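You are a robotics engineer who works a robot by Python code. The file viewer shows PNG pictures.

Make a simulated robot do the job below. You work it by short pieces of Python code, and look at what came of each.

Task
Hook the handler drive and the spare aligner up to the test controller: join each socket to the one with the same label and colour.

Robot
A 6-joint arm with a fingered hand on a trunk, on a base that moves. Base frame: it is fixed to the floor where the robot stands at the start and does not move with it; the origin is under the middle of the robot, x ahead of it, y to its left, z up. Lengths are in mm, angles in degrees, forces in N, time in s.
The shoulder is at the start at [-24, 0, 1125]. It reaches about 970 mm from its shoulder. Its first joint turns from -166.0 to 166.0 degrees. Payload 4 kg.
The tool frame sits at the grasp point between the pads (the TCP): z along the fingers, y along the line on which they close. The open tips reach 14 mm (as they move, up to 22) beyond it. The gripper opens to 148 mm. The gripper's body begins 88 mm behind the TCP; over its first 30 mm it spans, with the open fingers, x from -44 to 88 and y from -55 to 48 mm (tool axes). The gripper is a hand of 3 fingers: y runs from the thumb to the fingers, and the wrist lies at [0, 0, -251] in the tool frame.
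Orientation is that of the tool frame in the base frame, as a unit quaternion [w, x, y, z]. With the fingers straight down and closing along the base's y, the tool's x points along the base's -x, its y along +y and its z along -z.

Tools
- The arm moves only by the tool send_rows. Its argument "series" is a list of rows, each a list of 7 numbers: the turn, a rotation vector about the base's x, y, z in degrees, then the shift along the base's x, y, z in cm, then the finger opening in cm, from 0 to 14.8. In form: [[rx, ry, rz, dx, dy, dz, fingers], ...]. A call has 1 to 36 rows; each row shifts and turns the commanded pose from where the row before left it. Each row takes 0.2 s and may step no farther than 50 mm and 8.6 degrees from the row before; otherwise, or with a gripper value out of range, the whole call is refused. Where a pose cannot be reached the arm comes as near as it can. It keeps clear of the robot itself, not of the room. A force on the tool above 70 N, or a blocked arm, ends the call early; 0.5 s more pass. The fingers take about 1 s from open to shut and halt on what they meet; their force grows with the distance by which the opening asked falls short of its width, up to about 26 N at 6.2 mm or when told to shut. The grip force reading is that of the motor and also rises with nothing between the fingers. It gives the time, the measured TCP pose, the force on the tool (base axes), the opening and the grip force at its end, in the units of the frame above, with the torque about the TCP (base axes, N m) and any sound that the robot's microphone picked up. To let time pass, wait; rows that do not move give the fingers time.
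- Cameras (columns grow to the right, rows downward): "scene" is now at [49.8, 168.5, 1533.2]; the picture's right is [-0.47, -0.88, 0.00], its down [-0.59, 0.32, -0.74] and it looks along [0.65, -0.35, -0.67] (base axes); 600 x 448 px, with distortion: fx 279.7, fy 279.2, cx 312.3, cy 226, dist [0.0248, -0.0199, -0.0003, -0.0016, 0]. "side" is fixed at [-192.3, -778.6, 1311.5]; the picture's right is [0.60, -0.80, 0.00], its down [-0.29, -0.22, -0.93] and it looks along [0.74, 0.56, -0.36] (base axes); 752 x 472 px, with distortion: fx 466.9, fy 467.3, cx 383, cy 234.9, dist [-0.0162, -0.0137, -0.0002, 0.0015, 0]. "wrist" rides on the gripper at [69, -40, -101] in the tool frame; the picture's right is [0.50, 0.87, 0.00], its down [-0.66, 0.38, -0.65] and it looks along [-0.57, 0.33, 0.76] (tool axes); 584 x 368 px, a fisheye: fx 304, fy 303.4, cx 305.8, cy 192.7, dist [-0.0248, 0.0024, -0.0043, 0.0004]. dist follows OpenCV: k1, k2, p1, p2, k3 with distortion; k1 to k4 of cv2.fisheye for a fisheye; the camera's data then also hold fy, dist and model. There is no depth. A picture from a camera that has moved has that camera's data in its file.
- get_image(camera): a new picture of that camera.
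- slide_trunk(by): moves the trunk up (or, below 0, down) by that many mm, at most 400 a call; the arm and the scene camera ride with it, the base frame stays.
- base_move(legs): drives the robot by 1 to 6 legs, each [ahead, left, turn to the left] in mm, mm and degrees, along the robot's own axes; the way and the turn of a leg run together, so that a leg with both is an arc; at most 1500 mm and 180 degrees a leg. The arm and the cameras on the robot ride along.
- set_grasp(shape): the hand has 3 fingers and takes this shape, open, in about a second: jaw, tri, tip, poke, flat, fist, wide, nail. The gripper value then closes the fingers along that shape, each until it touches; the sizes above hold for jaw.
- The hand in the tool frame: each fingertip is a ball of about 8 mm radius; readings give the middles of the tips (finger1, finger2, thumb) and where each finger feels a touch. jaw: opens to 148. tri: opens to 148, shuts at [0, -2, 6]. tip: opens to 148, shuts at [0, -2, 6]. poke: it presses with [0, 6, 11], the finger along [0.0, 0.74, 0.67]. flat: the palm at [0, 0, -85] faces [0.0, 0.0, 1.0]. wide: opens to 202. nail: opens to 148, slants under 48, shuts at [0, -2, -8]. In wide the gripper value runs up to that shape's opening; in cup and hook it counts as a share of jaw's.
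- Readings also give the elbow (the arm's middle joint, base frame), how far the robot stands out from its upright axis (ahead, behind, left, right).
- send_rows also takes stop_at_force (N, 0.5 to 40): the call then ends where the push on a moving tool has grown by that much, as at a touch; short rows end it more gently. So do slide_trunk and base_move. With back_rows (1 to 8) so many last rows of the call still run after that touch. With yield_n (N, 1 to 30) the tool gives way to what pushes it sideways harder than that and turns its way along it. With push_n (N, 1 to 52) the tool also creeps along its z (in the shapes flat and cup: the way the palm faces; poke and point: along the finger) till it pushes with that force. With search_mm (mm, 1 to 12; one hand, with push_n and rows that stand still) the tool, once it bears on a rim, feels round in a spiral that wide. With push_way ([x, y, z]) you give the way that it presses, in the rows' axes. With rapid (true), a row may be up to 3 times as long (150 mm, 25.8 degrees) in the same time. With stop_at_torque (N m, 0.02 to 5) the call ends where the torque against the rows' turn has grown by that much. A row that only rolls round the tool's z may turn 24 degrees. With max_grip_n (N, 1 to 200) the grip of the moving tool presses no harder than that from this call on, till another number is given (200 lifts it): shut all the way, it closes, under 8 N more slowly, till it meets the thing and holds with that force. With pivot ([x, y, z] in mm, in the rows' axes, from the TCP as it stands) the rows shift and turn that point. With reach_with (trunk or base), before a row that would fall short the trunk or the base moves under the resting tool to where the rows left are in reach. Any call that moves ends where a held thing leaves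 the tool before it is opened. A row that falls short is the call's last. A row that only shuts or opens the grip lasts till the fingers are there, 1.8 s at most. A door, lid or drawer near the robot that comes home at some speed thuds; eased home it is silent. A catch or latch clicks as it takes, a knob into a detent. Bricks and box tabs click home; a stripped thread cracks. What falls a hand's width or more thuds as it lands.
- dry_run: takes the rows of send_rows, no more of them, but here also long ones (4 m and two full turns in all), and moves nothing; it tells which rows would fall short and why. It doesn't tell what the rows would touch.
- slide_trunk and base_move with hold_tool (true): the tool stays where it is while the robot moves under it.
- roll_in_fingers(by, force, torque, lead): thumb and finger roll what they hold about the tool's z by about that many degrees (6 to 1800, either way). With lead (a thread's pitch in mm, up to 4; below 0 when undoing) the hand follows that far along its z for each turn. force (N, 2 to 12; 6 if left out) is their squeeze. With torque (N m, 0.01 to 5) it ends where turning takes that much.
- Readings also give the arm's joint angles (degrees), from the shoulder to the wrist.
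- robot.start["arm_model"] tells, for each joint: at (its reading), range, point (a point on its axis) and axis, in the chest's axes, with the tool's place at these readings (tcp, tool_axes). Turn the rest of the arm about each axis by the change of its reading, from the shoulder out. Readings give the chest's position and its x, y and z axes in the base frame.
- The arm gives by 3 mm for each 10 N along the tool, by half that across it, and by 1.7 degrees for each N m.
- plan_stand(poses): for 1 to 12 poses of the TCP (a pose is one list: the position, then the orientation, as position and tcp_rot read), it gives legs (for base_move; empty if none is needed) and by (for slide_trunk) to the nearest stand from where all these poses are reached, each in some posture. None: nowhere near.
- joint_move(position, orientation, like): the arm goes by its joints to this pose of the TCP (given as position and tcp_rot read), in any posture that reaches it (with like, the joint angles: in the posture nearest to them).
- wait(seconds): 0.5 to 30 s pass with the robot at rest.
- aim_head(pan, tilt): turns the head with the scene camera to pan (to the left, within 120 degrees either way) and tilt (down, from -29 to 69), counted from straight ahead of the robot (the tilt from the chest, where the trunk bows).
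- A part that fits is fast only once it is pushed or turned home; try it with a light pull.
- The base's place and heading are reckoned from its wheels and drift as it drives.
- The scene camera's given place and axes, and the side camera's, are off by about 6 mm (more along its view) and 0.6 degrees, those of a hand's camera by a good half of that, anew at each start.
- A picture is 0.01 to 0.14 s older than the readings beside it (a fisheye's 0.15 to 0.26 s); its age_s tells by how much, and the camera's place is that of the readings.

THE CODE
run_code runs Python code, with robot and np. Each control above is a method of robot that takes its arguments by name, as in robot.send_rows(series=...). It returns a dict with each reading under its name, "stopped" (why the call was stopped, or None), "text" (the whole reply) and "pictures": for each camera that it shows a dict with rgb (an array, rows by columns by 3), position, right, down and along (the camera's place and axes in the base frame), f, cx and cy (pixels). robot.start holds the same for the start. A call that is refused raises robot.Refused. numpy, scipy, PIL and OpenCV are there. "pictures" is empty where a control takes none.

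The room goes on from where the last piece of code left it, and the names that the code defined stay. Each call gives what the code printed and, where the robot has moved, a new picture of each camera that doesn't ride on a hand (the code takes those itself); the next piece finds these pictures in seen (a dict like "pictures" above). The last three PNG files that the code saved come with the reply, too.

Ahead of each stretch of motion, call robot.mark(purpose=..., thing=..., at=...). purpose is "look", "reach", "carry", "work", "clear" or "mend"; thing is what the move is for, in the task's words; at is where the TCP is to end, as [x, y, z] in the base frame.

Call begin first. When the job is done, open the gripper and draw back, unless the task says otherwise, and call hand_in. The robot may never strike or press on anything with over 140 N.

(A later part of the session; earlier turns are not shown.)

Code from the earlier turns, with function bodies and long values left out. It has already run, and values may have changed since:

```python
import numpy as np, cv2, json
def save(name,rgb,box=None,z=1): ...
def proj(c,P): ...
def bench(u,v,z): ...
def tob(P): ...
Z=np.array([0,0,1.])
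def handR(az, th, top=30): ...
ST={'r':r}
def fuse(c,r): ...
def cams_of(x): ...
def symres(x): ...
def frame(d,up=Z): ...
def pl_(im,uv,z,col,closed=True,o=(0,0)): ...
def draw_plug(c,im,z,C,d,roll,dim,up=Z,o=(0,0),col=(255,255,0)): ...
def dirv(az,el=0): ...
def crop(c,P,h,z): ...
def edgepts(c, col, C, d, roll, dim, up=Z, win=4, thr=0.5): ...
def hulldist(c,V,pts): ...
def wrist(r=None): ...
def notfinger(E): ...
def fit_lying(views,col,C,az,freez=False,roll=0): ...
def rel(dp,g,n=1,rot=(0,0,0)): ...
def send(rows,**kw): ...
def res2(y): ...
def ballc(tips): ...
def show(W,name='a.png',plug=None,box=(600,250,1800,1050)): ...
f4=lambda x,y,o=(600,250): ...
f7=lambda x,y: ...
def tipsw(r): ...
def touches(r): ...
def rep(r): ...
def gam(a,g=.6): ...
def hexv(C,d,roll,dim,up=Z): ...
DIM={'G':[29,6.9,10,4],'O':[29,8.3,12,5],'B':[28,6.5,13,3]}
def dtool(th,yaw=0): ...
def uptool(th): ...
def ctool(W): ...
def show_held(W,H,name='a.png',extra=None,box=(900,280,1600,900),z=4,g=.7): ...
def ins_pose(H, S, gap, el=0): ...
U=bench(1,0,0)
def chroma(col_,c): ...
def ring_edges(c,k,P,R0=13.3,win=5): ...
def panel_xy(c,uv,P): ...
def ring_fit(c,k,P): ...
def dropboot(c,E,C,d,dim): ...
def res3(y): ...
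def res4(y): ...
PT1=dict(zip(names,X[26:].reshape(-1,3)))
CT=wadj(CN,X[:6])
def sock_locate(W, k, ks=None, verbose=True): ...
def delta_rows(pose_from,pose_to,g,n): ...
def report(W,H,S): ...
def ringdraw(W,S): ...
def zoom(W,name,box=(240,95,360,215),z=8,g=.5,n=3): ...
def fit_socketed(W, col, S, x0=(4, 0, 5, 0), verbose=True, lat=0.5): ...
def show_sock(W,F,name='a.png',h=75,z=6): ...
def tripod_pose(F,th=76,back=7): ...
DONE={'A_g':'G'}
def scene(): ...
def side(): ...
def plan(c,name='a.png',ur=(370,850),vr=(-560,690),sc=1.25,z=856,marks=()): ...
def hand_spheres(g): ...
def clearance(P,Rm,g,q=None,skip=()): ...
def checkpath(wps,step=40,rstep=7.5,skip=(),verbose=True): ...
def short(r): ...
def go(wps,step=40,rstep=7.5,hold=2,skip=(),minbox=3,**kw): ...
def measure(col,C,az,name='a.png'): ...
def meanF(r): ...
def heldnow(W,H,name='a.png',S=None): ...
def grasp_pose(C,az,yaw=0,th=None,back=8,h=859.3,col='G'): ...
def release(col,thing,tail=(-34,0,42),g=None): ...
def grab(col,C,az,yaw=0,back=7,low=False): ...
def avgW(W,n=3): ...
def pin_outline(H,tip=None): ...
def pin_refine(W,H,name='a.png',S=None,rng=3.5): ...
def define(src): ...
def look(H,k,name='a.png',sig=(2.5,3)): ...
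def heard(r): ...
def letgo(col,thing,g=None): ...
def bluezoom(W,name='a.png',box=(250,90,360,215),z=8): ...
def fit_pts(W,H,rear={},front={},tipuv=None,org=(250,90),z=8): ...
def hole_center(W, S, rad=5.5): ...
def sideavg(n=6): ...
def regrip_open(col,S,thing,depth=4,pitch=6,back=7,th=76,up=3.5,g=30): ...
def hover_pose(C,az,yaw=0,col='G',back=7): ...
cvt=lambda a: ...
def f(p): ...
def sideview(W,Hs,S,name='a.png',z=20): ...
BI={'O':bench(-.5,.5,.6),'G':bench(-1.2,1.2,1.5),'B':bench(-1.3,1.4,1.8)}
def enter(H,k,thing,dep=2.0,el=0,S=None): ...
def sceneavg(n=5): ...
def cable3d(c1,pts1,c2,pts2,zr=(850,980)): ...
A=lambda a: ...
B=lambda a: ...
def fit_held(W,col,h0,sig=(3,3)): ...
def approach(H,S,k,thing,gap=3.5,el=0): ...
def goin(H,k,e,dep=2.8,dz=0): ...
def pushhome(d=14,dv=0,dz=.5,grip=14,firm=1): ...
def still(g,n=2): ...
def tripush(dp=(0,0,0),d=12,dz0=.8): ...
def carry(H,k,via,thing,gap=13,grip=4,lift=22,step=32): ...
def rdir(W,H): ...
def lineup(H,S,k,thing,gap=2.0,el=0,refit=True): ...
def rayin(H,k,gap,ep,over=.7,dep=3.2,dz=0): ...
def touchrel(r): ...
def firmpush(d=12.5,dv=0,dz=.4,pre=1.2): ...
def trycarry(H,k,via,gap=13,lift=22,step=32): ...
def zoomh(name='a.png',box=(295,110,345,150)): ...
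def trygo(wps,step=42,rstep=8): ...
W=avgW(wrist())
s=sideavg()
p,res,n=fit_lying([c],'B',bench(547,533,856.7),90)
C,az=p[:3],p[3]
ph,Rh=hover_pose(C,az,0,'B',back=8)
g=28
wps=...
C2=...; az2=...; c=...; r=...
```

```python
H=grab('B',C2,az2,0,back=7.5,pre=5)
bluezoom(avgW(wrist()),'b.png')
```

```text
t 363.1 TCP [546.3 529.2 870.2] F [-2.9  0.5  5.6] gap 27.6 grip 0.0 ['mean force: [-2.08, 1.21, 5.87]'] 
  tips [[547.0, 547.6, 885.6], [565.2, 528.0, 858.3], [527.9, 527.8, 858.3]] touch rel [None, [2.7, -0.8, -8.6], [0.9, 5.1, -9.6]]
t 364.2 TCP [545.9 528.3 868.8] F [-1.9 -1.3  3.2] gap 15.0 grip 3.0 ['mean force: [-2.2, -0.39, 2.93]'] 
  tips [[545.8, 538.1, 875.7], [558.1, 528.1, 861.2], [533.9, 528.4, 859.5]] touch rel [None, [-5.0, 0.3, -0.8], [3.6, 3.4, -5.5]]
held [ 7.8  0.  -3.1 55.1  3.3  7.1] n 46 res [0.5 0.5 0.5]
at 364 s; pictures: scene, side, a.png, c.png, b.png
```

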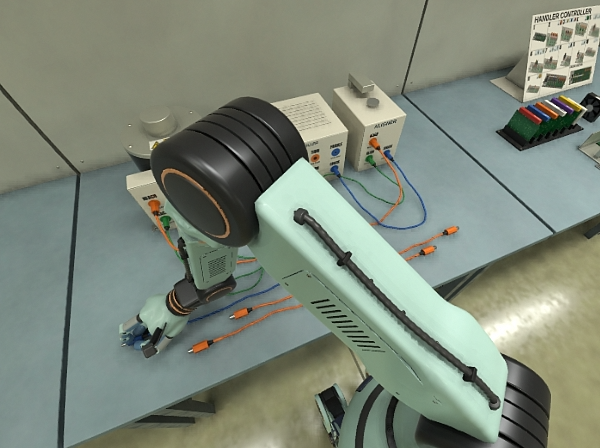

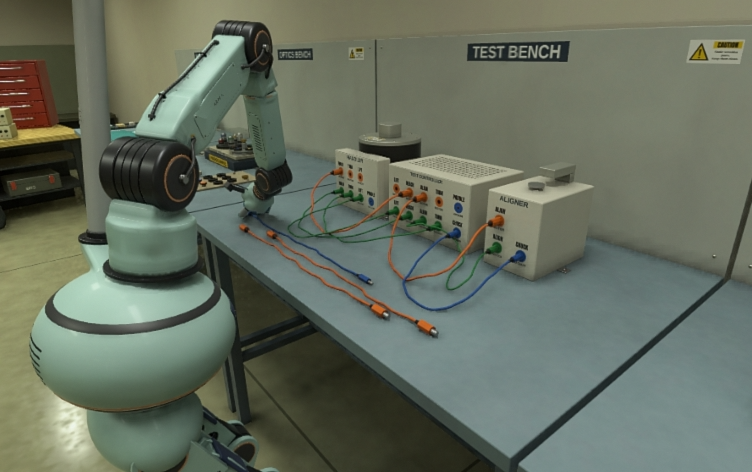

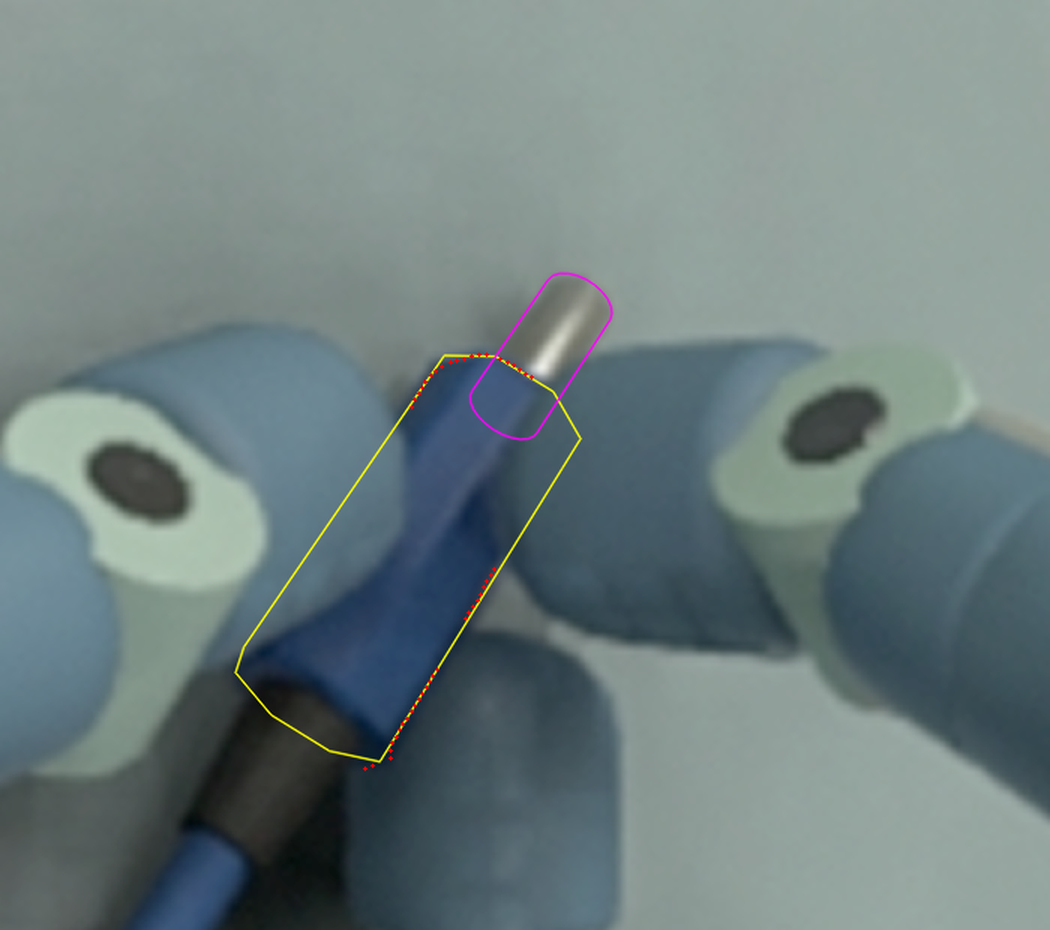

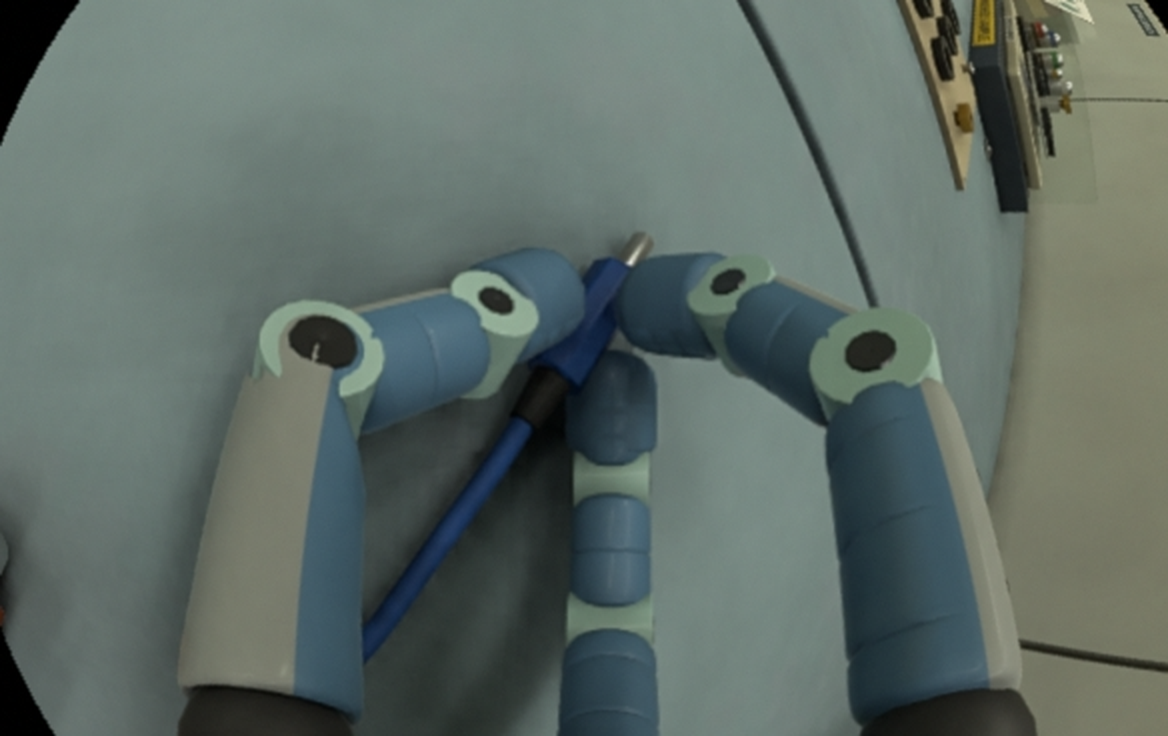

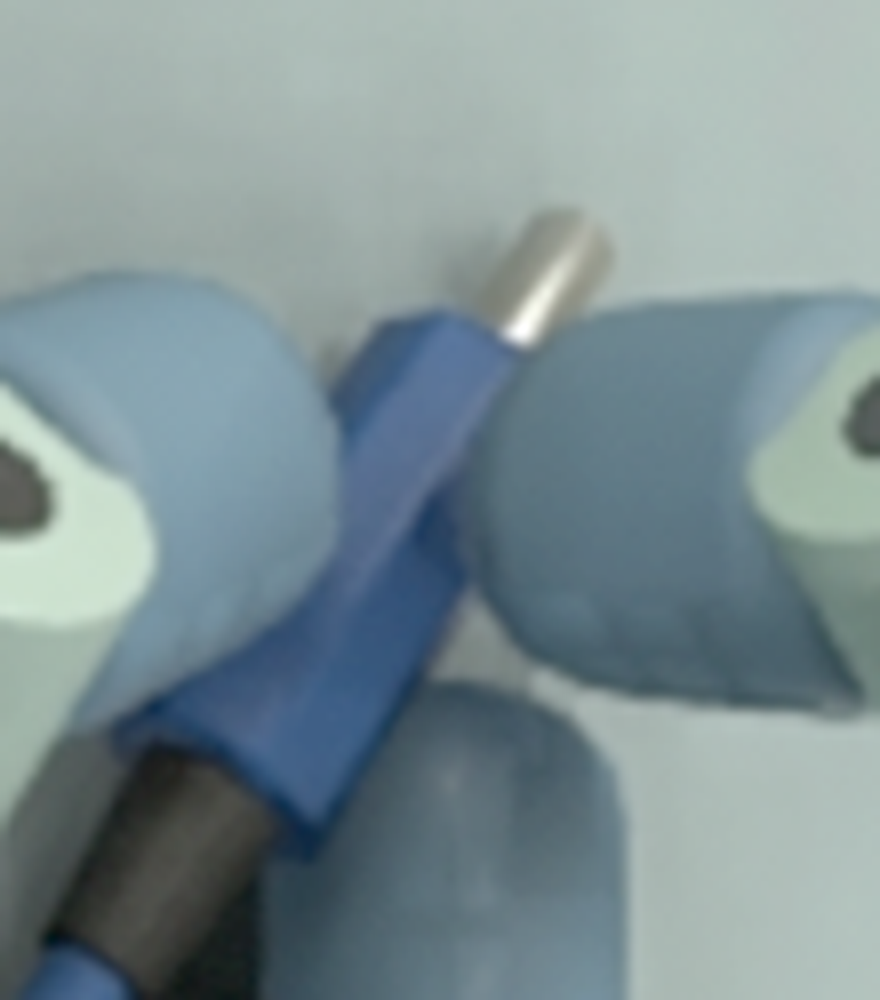

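```python
robot.mark(purpose='carry',thing='blue PADDLE plug to the handler',at=[float(a) for a in PT1['H_bP']-U*33+Z*12])
r=send(rel(Z*1.2,7,1)+still(7,2),max_grip_n=3.5); rep(r); tt=touchrel(r)
W=avgW(wrist()); H=fit_held(W,'B',[8,0,-3,55,2,5],sig=(2,4))
via=[(bench(585,488,945),handR(72,55)),(bench(660,365,985),handR(36,55)),(bench(728,282,952),handR(8,55))]
if tt[1] is not None and tt[2] is not None and trycarry(H,'H_bP',via,lift=18):
    H,S=carry(H,'H_bP',via,'blue PADDLE plug to the handler',gap=13,grip=3.5,lift=18,step=30)
    bluezoom(ST['W'],'c.png')
```

```text
t 364.9 TCP [546.6 529.5 868.9] F [0.  0.3 0. ] gap 14.6 grip 3.1 ['mean force: [-0.27, -0.26, 0.75]'] 
  tips [[546.8, 538.5, 874.4], [558.8, 529.3, 861.4], [534.7, 529.6, 859.5]] touch rel [None, [-6.0, 0.3, -0.5], [4.8, 0.9, -1.5]]
held [ 7.7  0.1 -3.2 54.8  3.2  7.2] n 43 res [0.5 0.5 0.5]
16 rows {'box': (27.7, 'row', 15, np.int64(0)), 'table': (17.8, 'row', 0, np.int64(20)), 'plug': (19.7, 'row', 15, np.int64(23), 'H_gL')} J4 -65.0 47.0 J5 -34.0 J6 38.0 77.0 maxstep 9.0
True every row is in reach
fingertips at the last pose, as now bent (base frame): [[828.0, 70.0, 918.0], [816.0, 60.0, 904.0]
16 rows {'box': (27.7, 'row', 15, np.int64(0)), 'table': (17.1, 'row', 0, np.int64(20)), 'plug': (19.7, 'row', 15, np.int64(23), 'H_gL')} J4 -65.0 47.0 J5 -34.0 J6 38.0 77.0 maxstep 9.0
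t 368.6 TCP [777.3 265.5 911.1] F [-0.4 -0.1 -1. ] gap 13.9 grip 3.1 ['mean force: [0.41, -0.32, -0.4]'] 
  tips [[786.3, 265.1, 916.6], [777.0, 253.4, 900.7], [778.4, 279.0, 902.0]] touch rel [None, [1.0, 5.0, 0.5], [-0.7, -6.3, -0.4]]
rings [('H_gL', 25), ('H_bP', 31)] shift [-0.3  0.   1.7] socket [826.5 266.8 899.9]
held [ 9.5 -0.1 -3.  55.1 -2.9  9.5] n 36 res [0.3 0.4 0.4]
tip-socket [-12.4  -5.6  -1. ] axis [57.  -5.9 -0.2]
pin shift px 1.5 -1.75 score 4.04
tip-socket [-11.5  -5.3  -0.4] axis [57.  -5.9 -0.2]
at 369 s; pictures: scene, side, a.png, b.png, c.png
```

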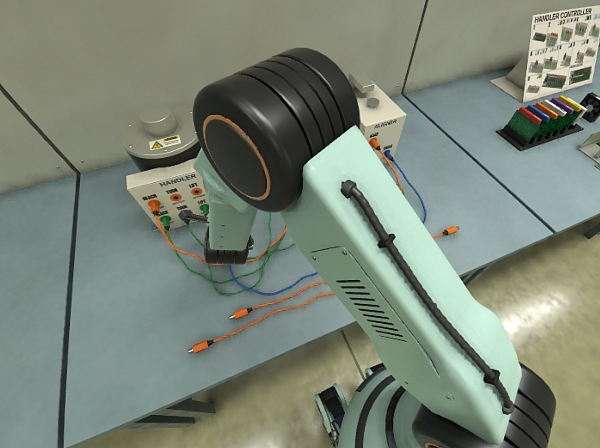

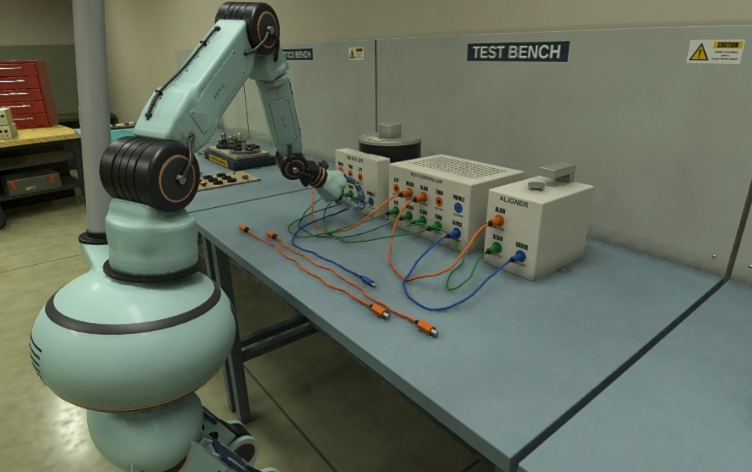

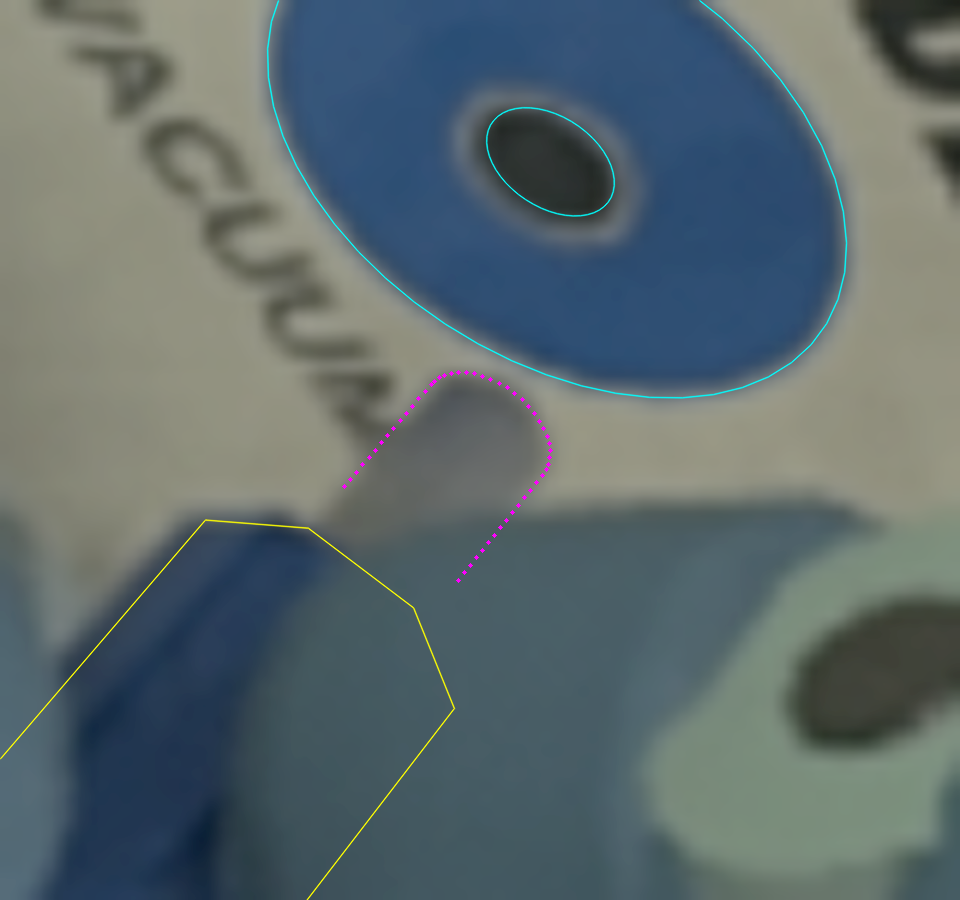

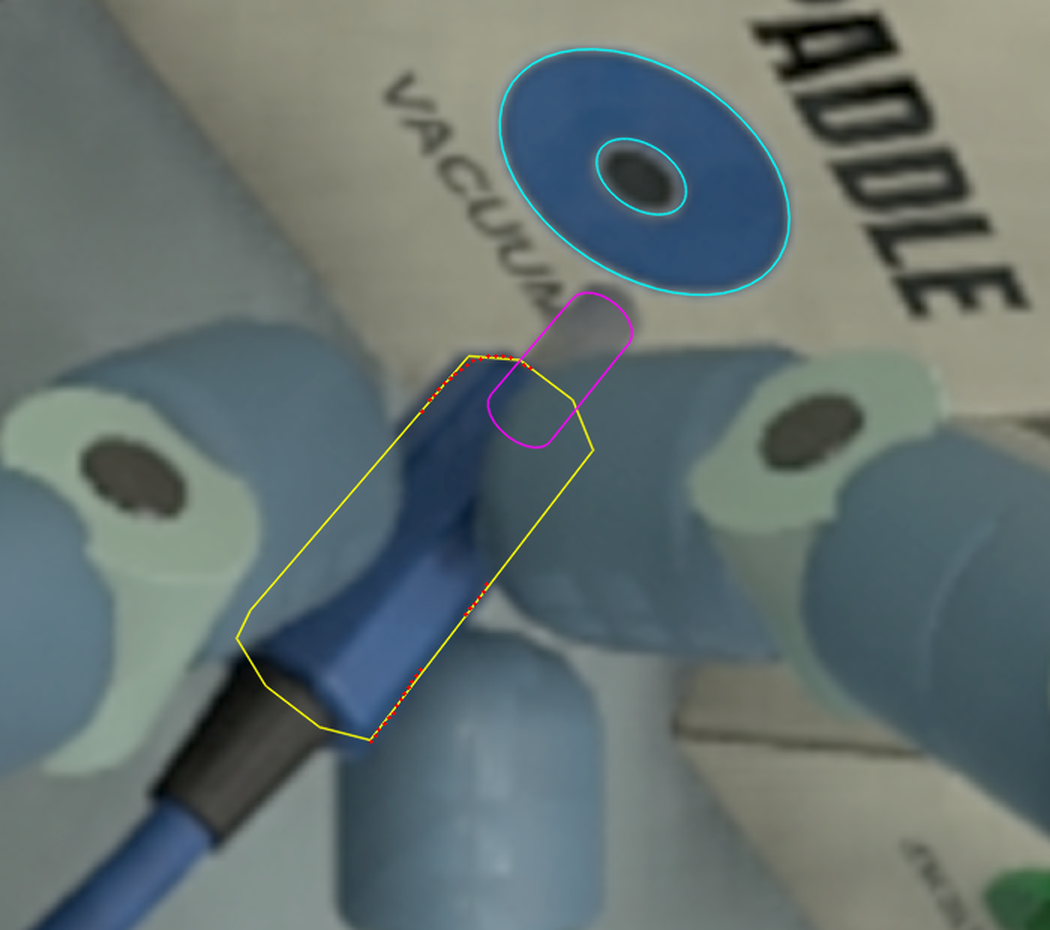

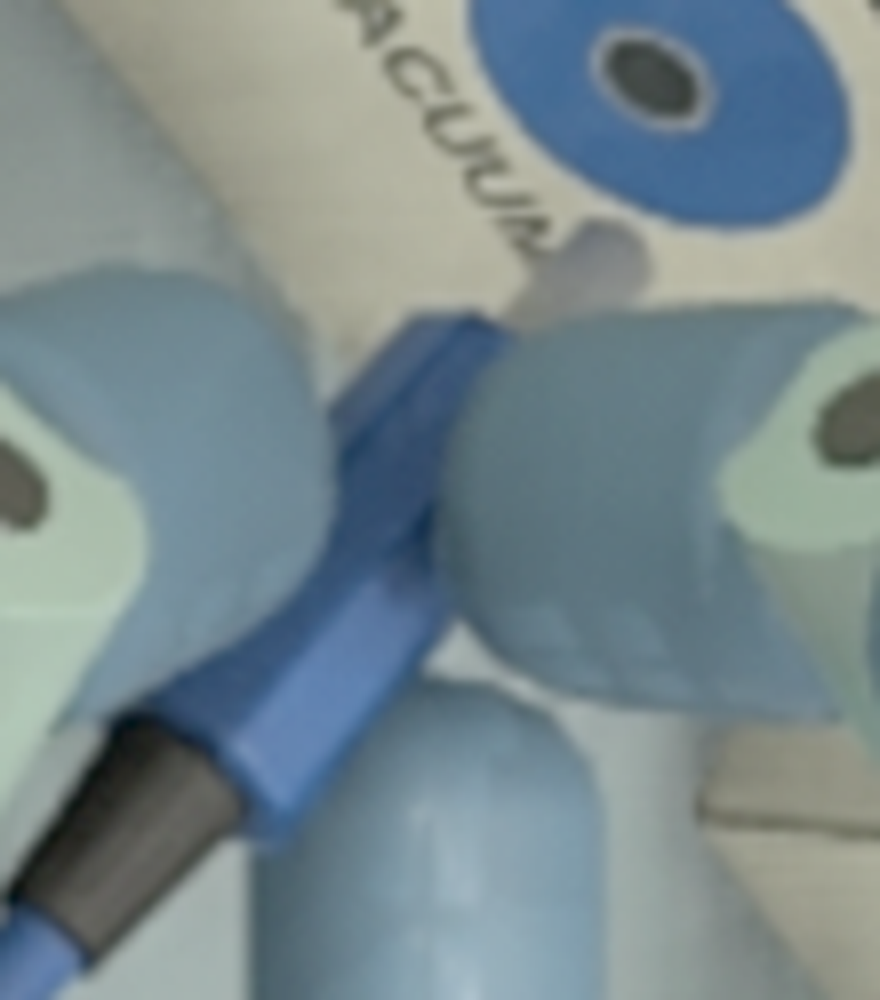

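```python
W=ST['W']; uv=(proj(CT,hexv(H['C'],H['d'],H['h'][5],DIM['B'],uptool(52)))+.5-[250,90])*8
print(np.c_[np.arange(16),uv.round(0)])
im=gam(np.clip(W['rgb'].astype(float)*1.25,0,255),.6); im=cv2.resize(im[90:215,250:360],None,fx=8,fy=8,interpolation=cv2.INTER_CUBIC)
for i,q in enumerate(uv): cv2.circle(im,tuple(q.astype(int).tolist()),3,(255,255,0),-1); cv2.putText(im,str(i),tuple((q+5).astype(int).tolist()),0,.6,(255,0,0),1)
save('a.png',im)
```

```text
[[  0. 203. 668.]
 [  1. 281. 728.]
 [  2. 318. 794.]
 [  3. 294. 827.]
 [  4. 226. 810.]
 [  5. 154. 755.]
 [  6. 116. 691.]
 [  7. 134. 654.]
 [  8. 494. 320.]
 [  9. 564. 373.]
 [ 10. 591. 440.]
 [ 11. 561. 480.]
 [ 12. 494. 471.]
 [ 13. 428. 421.]
 [ 14. 399. 358.]
 [ 15. 425. 315.]]
at 369 s; pictures: a.png
```

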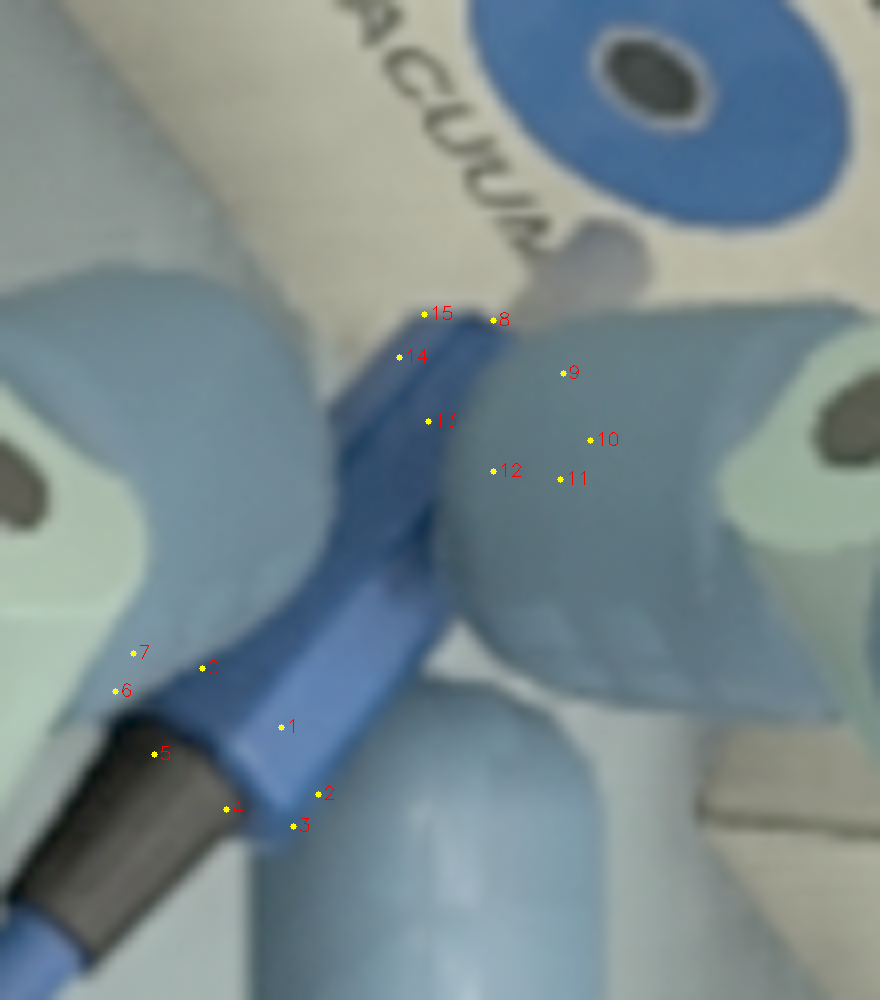

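```python
Hp=fit_pts(W,H,rear={1:(222,742),2:(278,815),3:(272,853)},front={0:(474,313),7:(415,316)},tipuv=proj(CT,H['tip'])[0])
Sh,rad=hole_center(W,S); print(tob(Sh-S),rad); report(W,Hp,Sh); report(W,H,Sh)
Hq=pin_refine(W,Hp,'a.png',S=Sh,rng=2); report(W,Hq,Sh)
sideview(W,[Hq,H],S,'b.png')
```

```text
held [ 6.9  0.6 -2.2 49.  -0.3 -0.3] res [ 0.4  1.  -0.1 -0.4  0.2 -1.2 -0.6  0.7 -0.5  0.2  0.8  0.1  0.9 -0. ]
[ 0.  -0.2 -0.4] 3.2613122030991226
tip-socket [-14.8  -2.6   3.8] axis [56.9 -3.3  5.9]
tip-socket [-11.5  -5.1  -0. ] axis [57.  -5.9 -0.2]
pin shift px 0.0 0.0 score 3.51
tip-socket [-14.8  -2.6   3.8] axis [56.9 -3.3  5.9]
at 369 s; pictures: a.png, b.png
```

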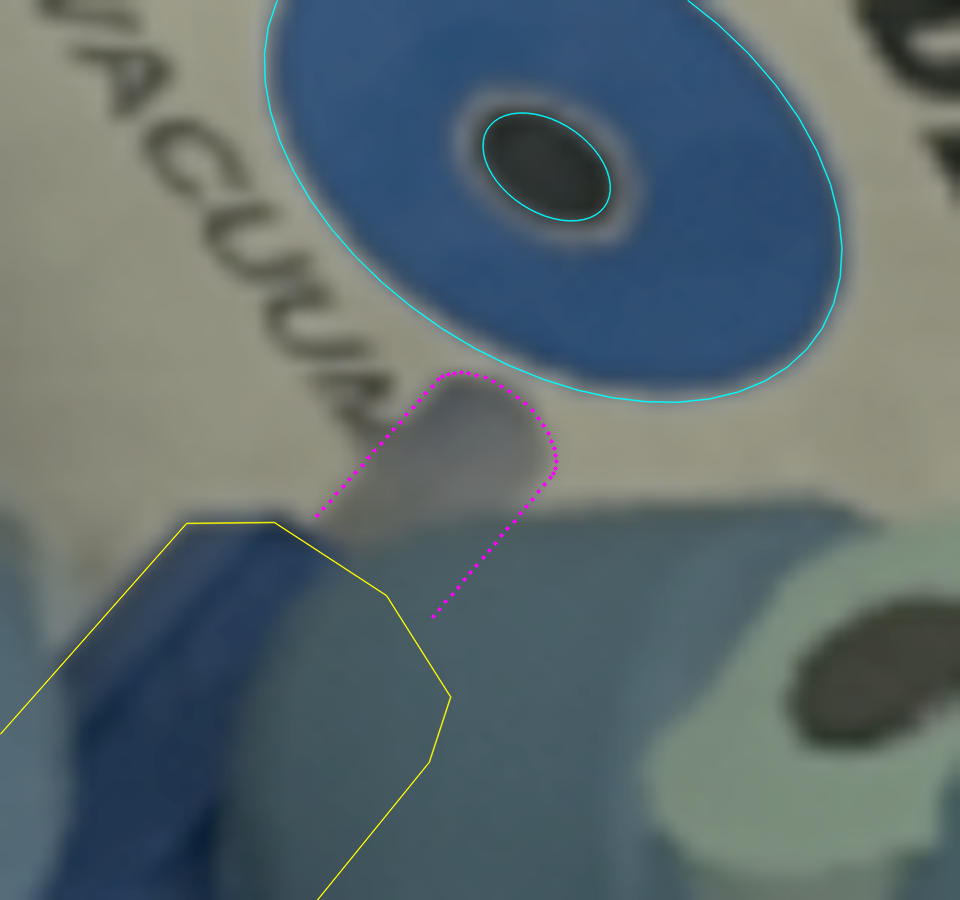

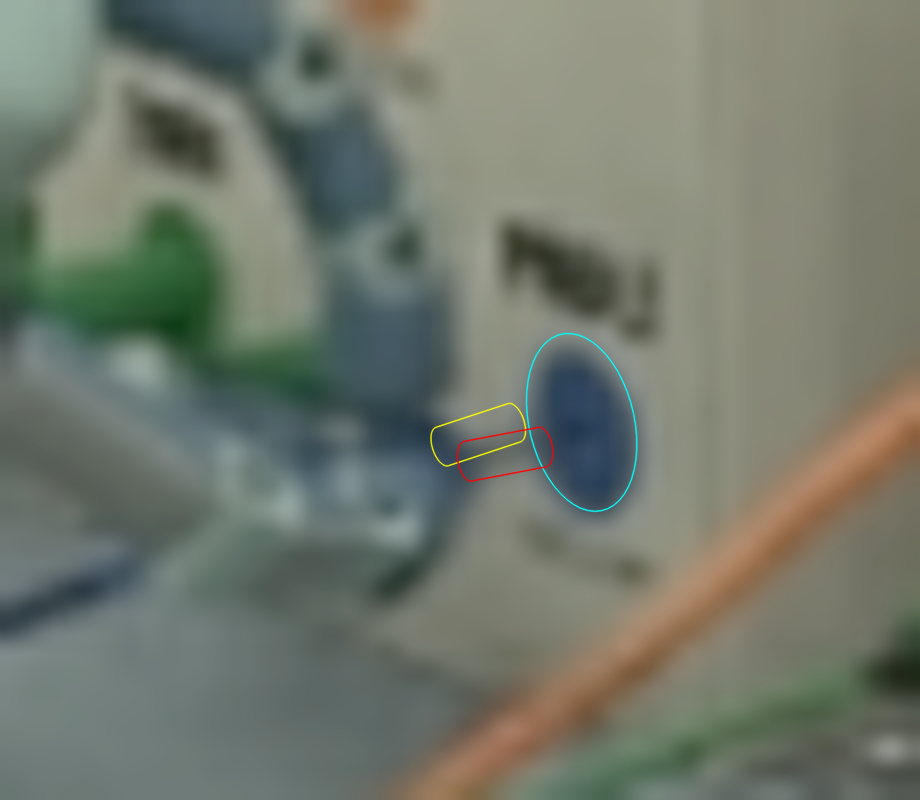

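```python
BI['B']=bench(-.9,.75,1.1)
H,S,e=approach2(Hq,Sh,'H_bP','blue PADDLE plug into the handler',gap=5.5,el=3)
W=ST['W']; Sh,rad=hole_center(W,S); print('hole',tob(Sh-S),rad); bluezoom(W,'c.png')
```

```text
t 369.5 TCP [787.1 267.7 911.6] F [ 0.7 -0.2  0.7] gap 13.9 grip 2.7 ['mean force: [-0.12, 0.61, -0.45]'] 
  tips [[796.3, 267.9, 916.6], [786.9, 255.5, 901.3], [786.9, 281.2, 902.4]] touch rel [None, [0.4, 5.7, 0.7], [0.2, -7.7, -0.3]]
rings [('H_gL', 29)] shift [0.  0.8 1.7] socket [826.8 267.7 899.8]
pin shift px 0.75 1.0 score 1.06
tip-socket [-5.2  1.2  1.4] axis [57.2  0.3  3.1]
tip-socket [-5.3  0.7  1.7] axis [57.2  0.3  3.1]
err [-4.4 -0.1  0.6]
hole [0.  0.1 0.2] 3.034270566272137
at 370 s; pictures: scene, side, a.png, b.png, c.png
```

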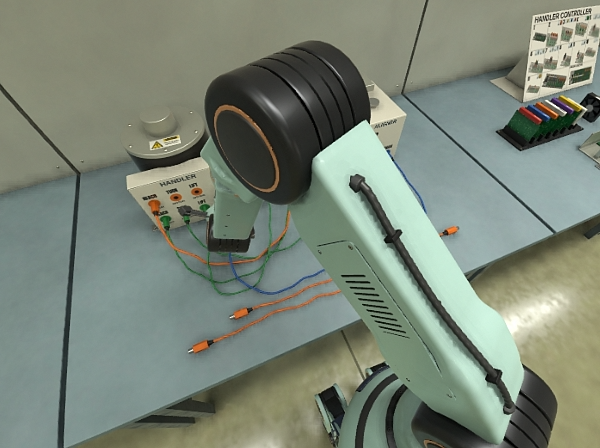

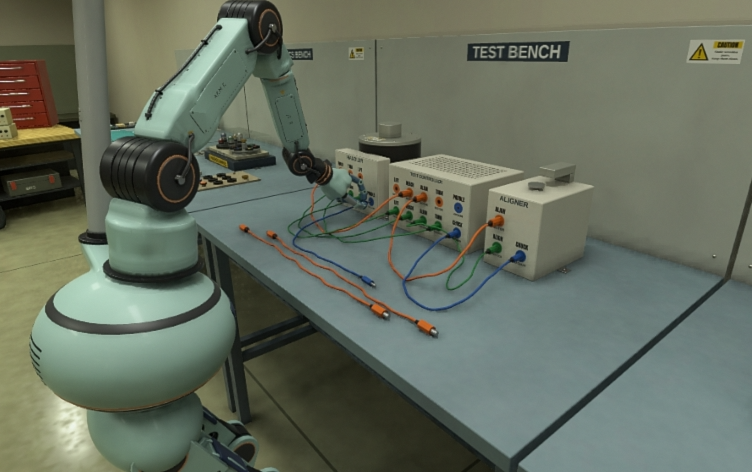

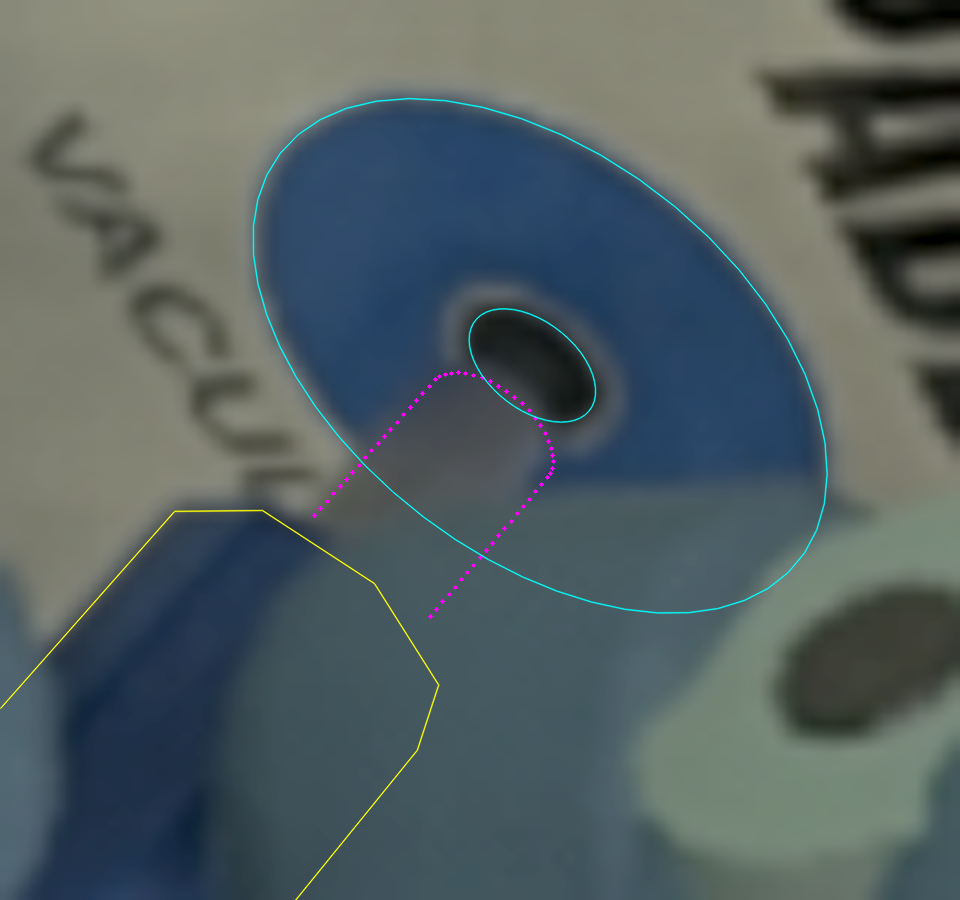

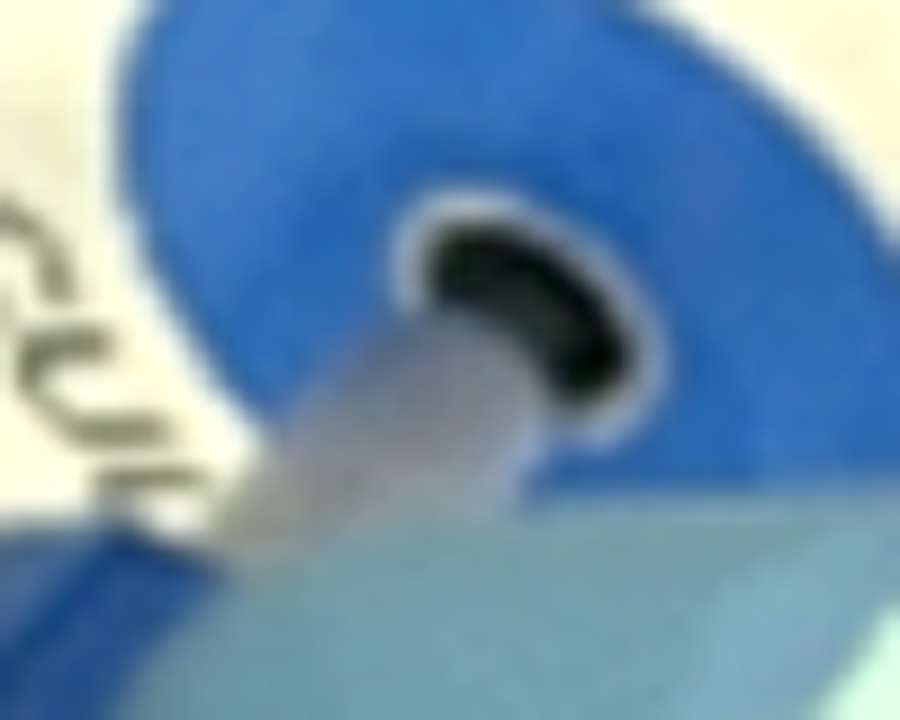

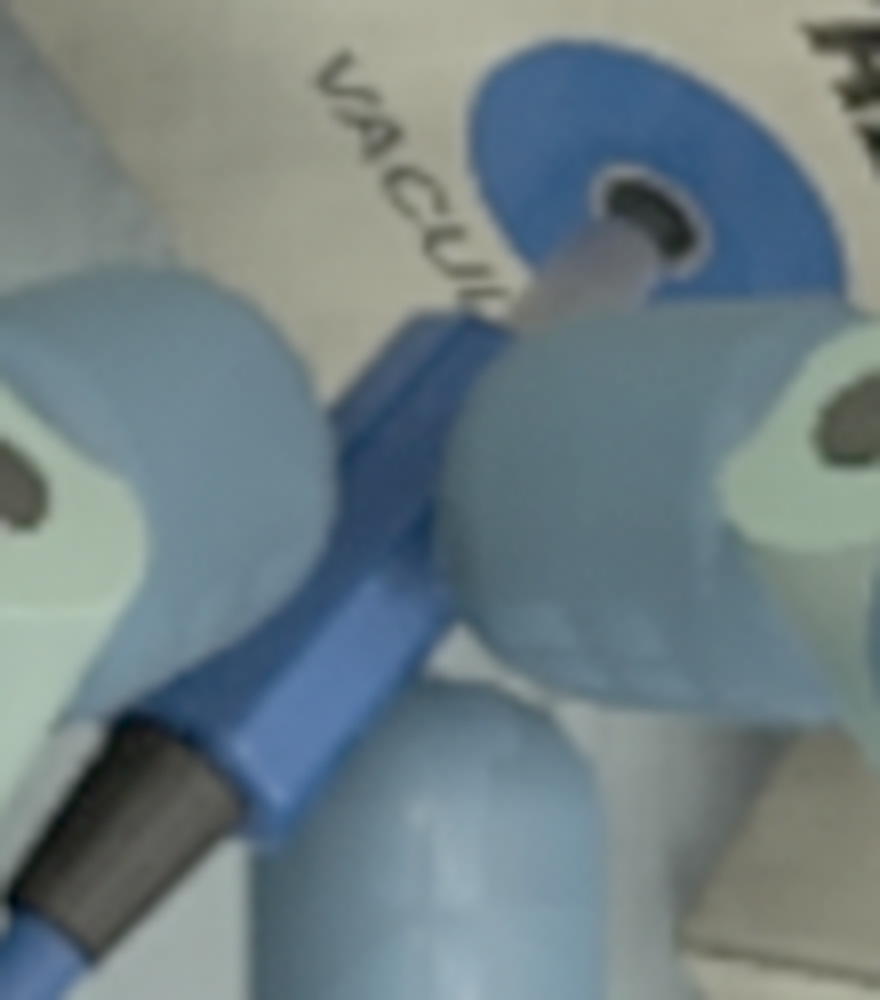

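```python
define('''
def slidein2(H,k,e,pre=1.1,over=1.0,dep=3.2,back=.5):
    g=GSHUT[H['col']]; b=tob(rdir(ST['W'],H)); e=np.array(e,float); pre=min(pre,-e[0]-.3); lat=b*[0,1,1]
    r=send(rel(bench(*(-b*pre-e)),g,2)+rel(bench(*(b*(pre+over))),g,2)+rel(U*1.0,g,1)+rel(bench(*(np.array([dep-over-1,0,0])-lat*over*back)),g,1)+still(g,2)); rep(r); print('F',tob(meanF(r)),'ray',b)
    W=avgW(wrist()); S=fixS(W,sock_locate(W,k)); ST.update(W=W,S=S); report(W,H,S); c=proj(W,S)[0].astype(int); zoomh('a.png',(c[0]-28,c[1]-18,c[0]+22,c[1]+22)); overlay(W,H['col'],S,[(2,0,2)],'b.png',z=8,h=60); return S
''')
S=slidein2(Hq,'H_bP',(-4.3,.5,.4),pre=1.2,over=1.1,dep=3.6)
```

```text
t 371.2 TCP [794.5 267.  908.9] F [-2.8  0.4 -1. ] gap 13.9 grip 3.0 ['mean force: [-1.78, 0.73, -0.14]'] 
  tips [[803.7, 267.1, 913.9], [795.5, 254.4, 900.0], [794.2, 280.4, 899.7]] touch rel [None, [-0.2, 6.6, -0.9], [0.0, -7.2, 0.3]]
F [-1.9  0.3 -0.1] ray [ 1.  -0.7 -1.1]
rings [('H_gL', 32)] shift [0.4 1.1 0.1] socket [827.2 267.9 898.3]
tip-socket [ 1.5 -0.4  0.6] axis [57.2  0.3  3.1]
at 371 s; pictures: scene, side, a.png, b.png
```

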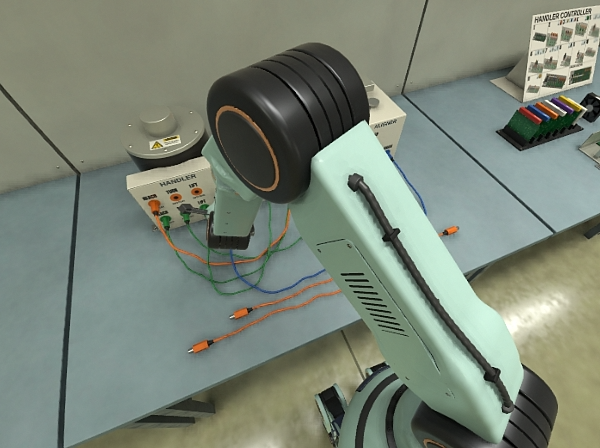

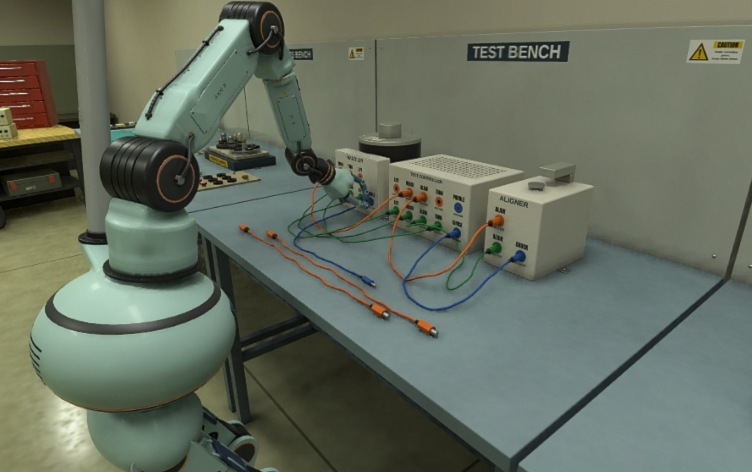

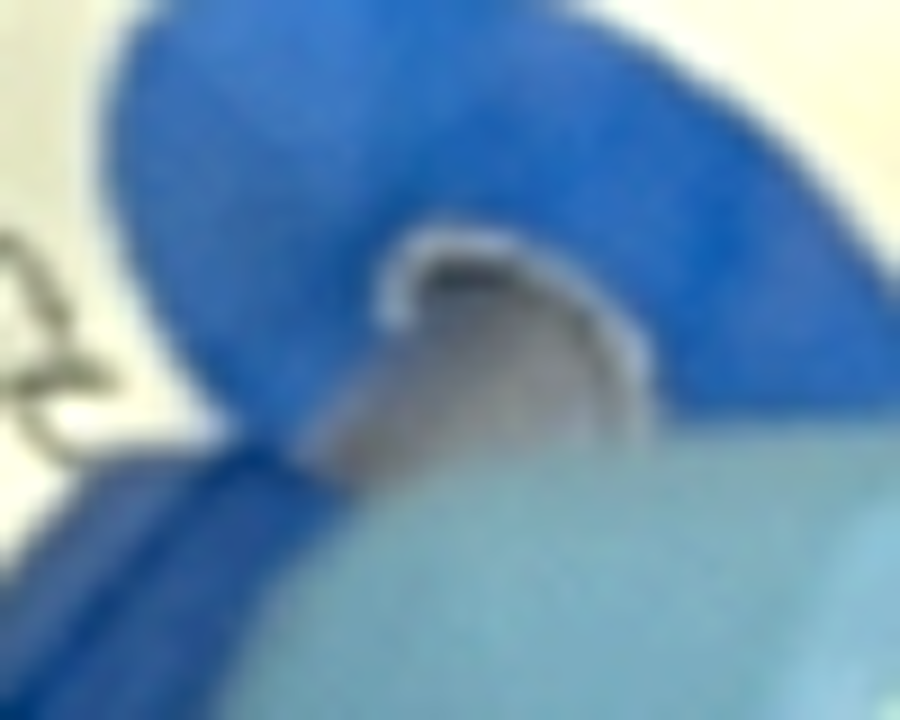

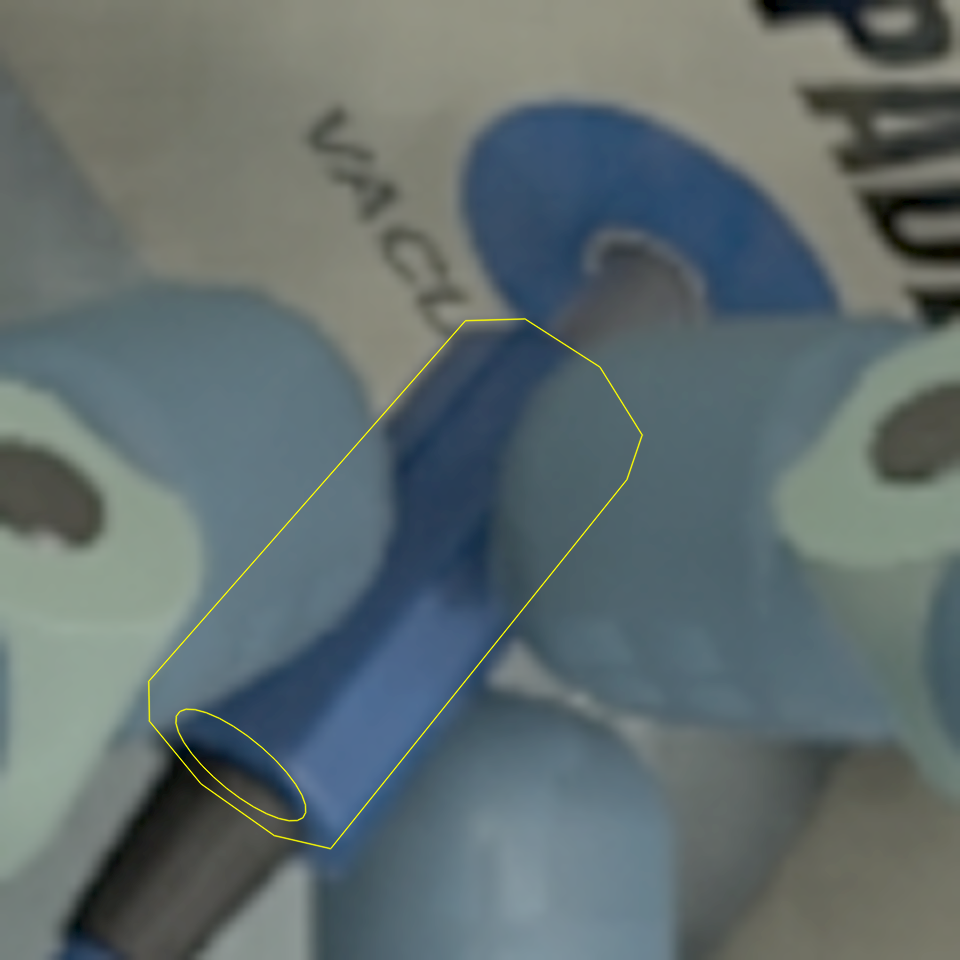

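```python
r=send(rel(bench(6.5,.3,0),7,4)+still(7,2),max_grip_n=5,stop_at_force=6); rep(r); print('F',tob(meanF(r)))
W=avgW(wrist()); ST['W']=W; S=fixS(W,sock_locate(W,'H_bP')); overlay(W,'B',S,[(6.5,0,2)],'b.png',z=8,h=60)
```

```text
t 372.6 TCP [799.9 267.7 910.5] F [-5.4  0.7 -0.3] gap 13.4 grip 5.3 ['mean force: [-4.2, 1.03, 0.5]'] 
  tips [[807.2, 267.3, 914.4], [799.6, 256.1, 902.3], [800.2, 279.8, 901.3]] touch rel [None, [-0.0, 5.6, -0.4], [-1.0, -5.8, 0.8]]
F [-4.3 -0.   0.5]
rings [('H_gL', 33)] shift [0.8 1.7 1. ] socket [827.6 268.5 899.1]
at 373 s; pictures: scene, side, b.png
```

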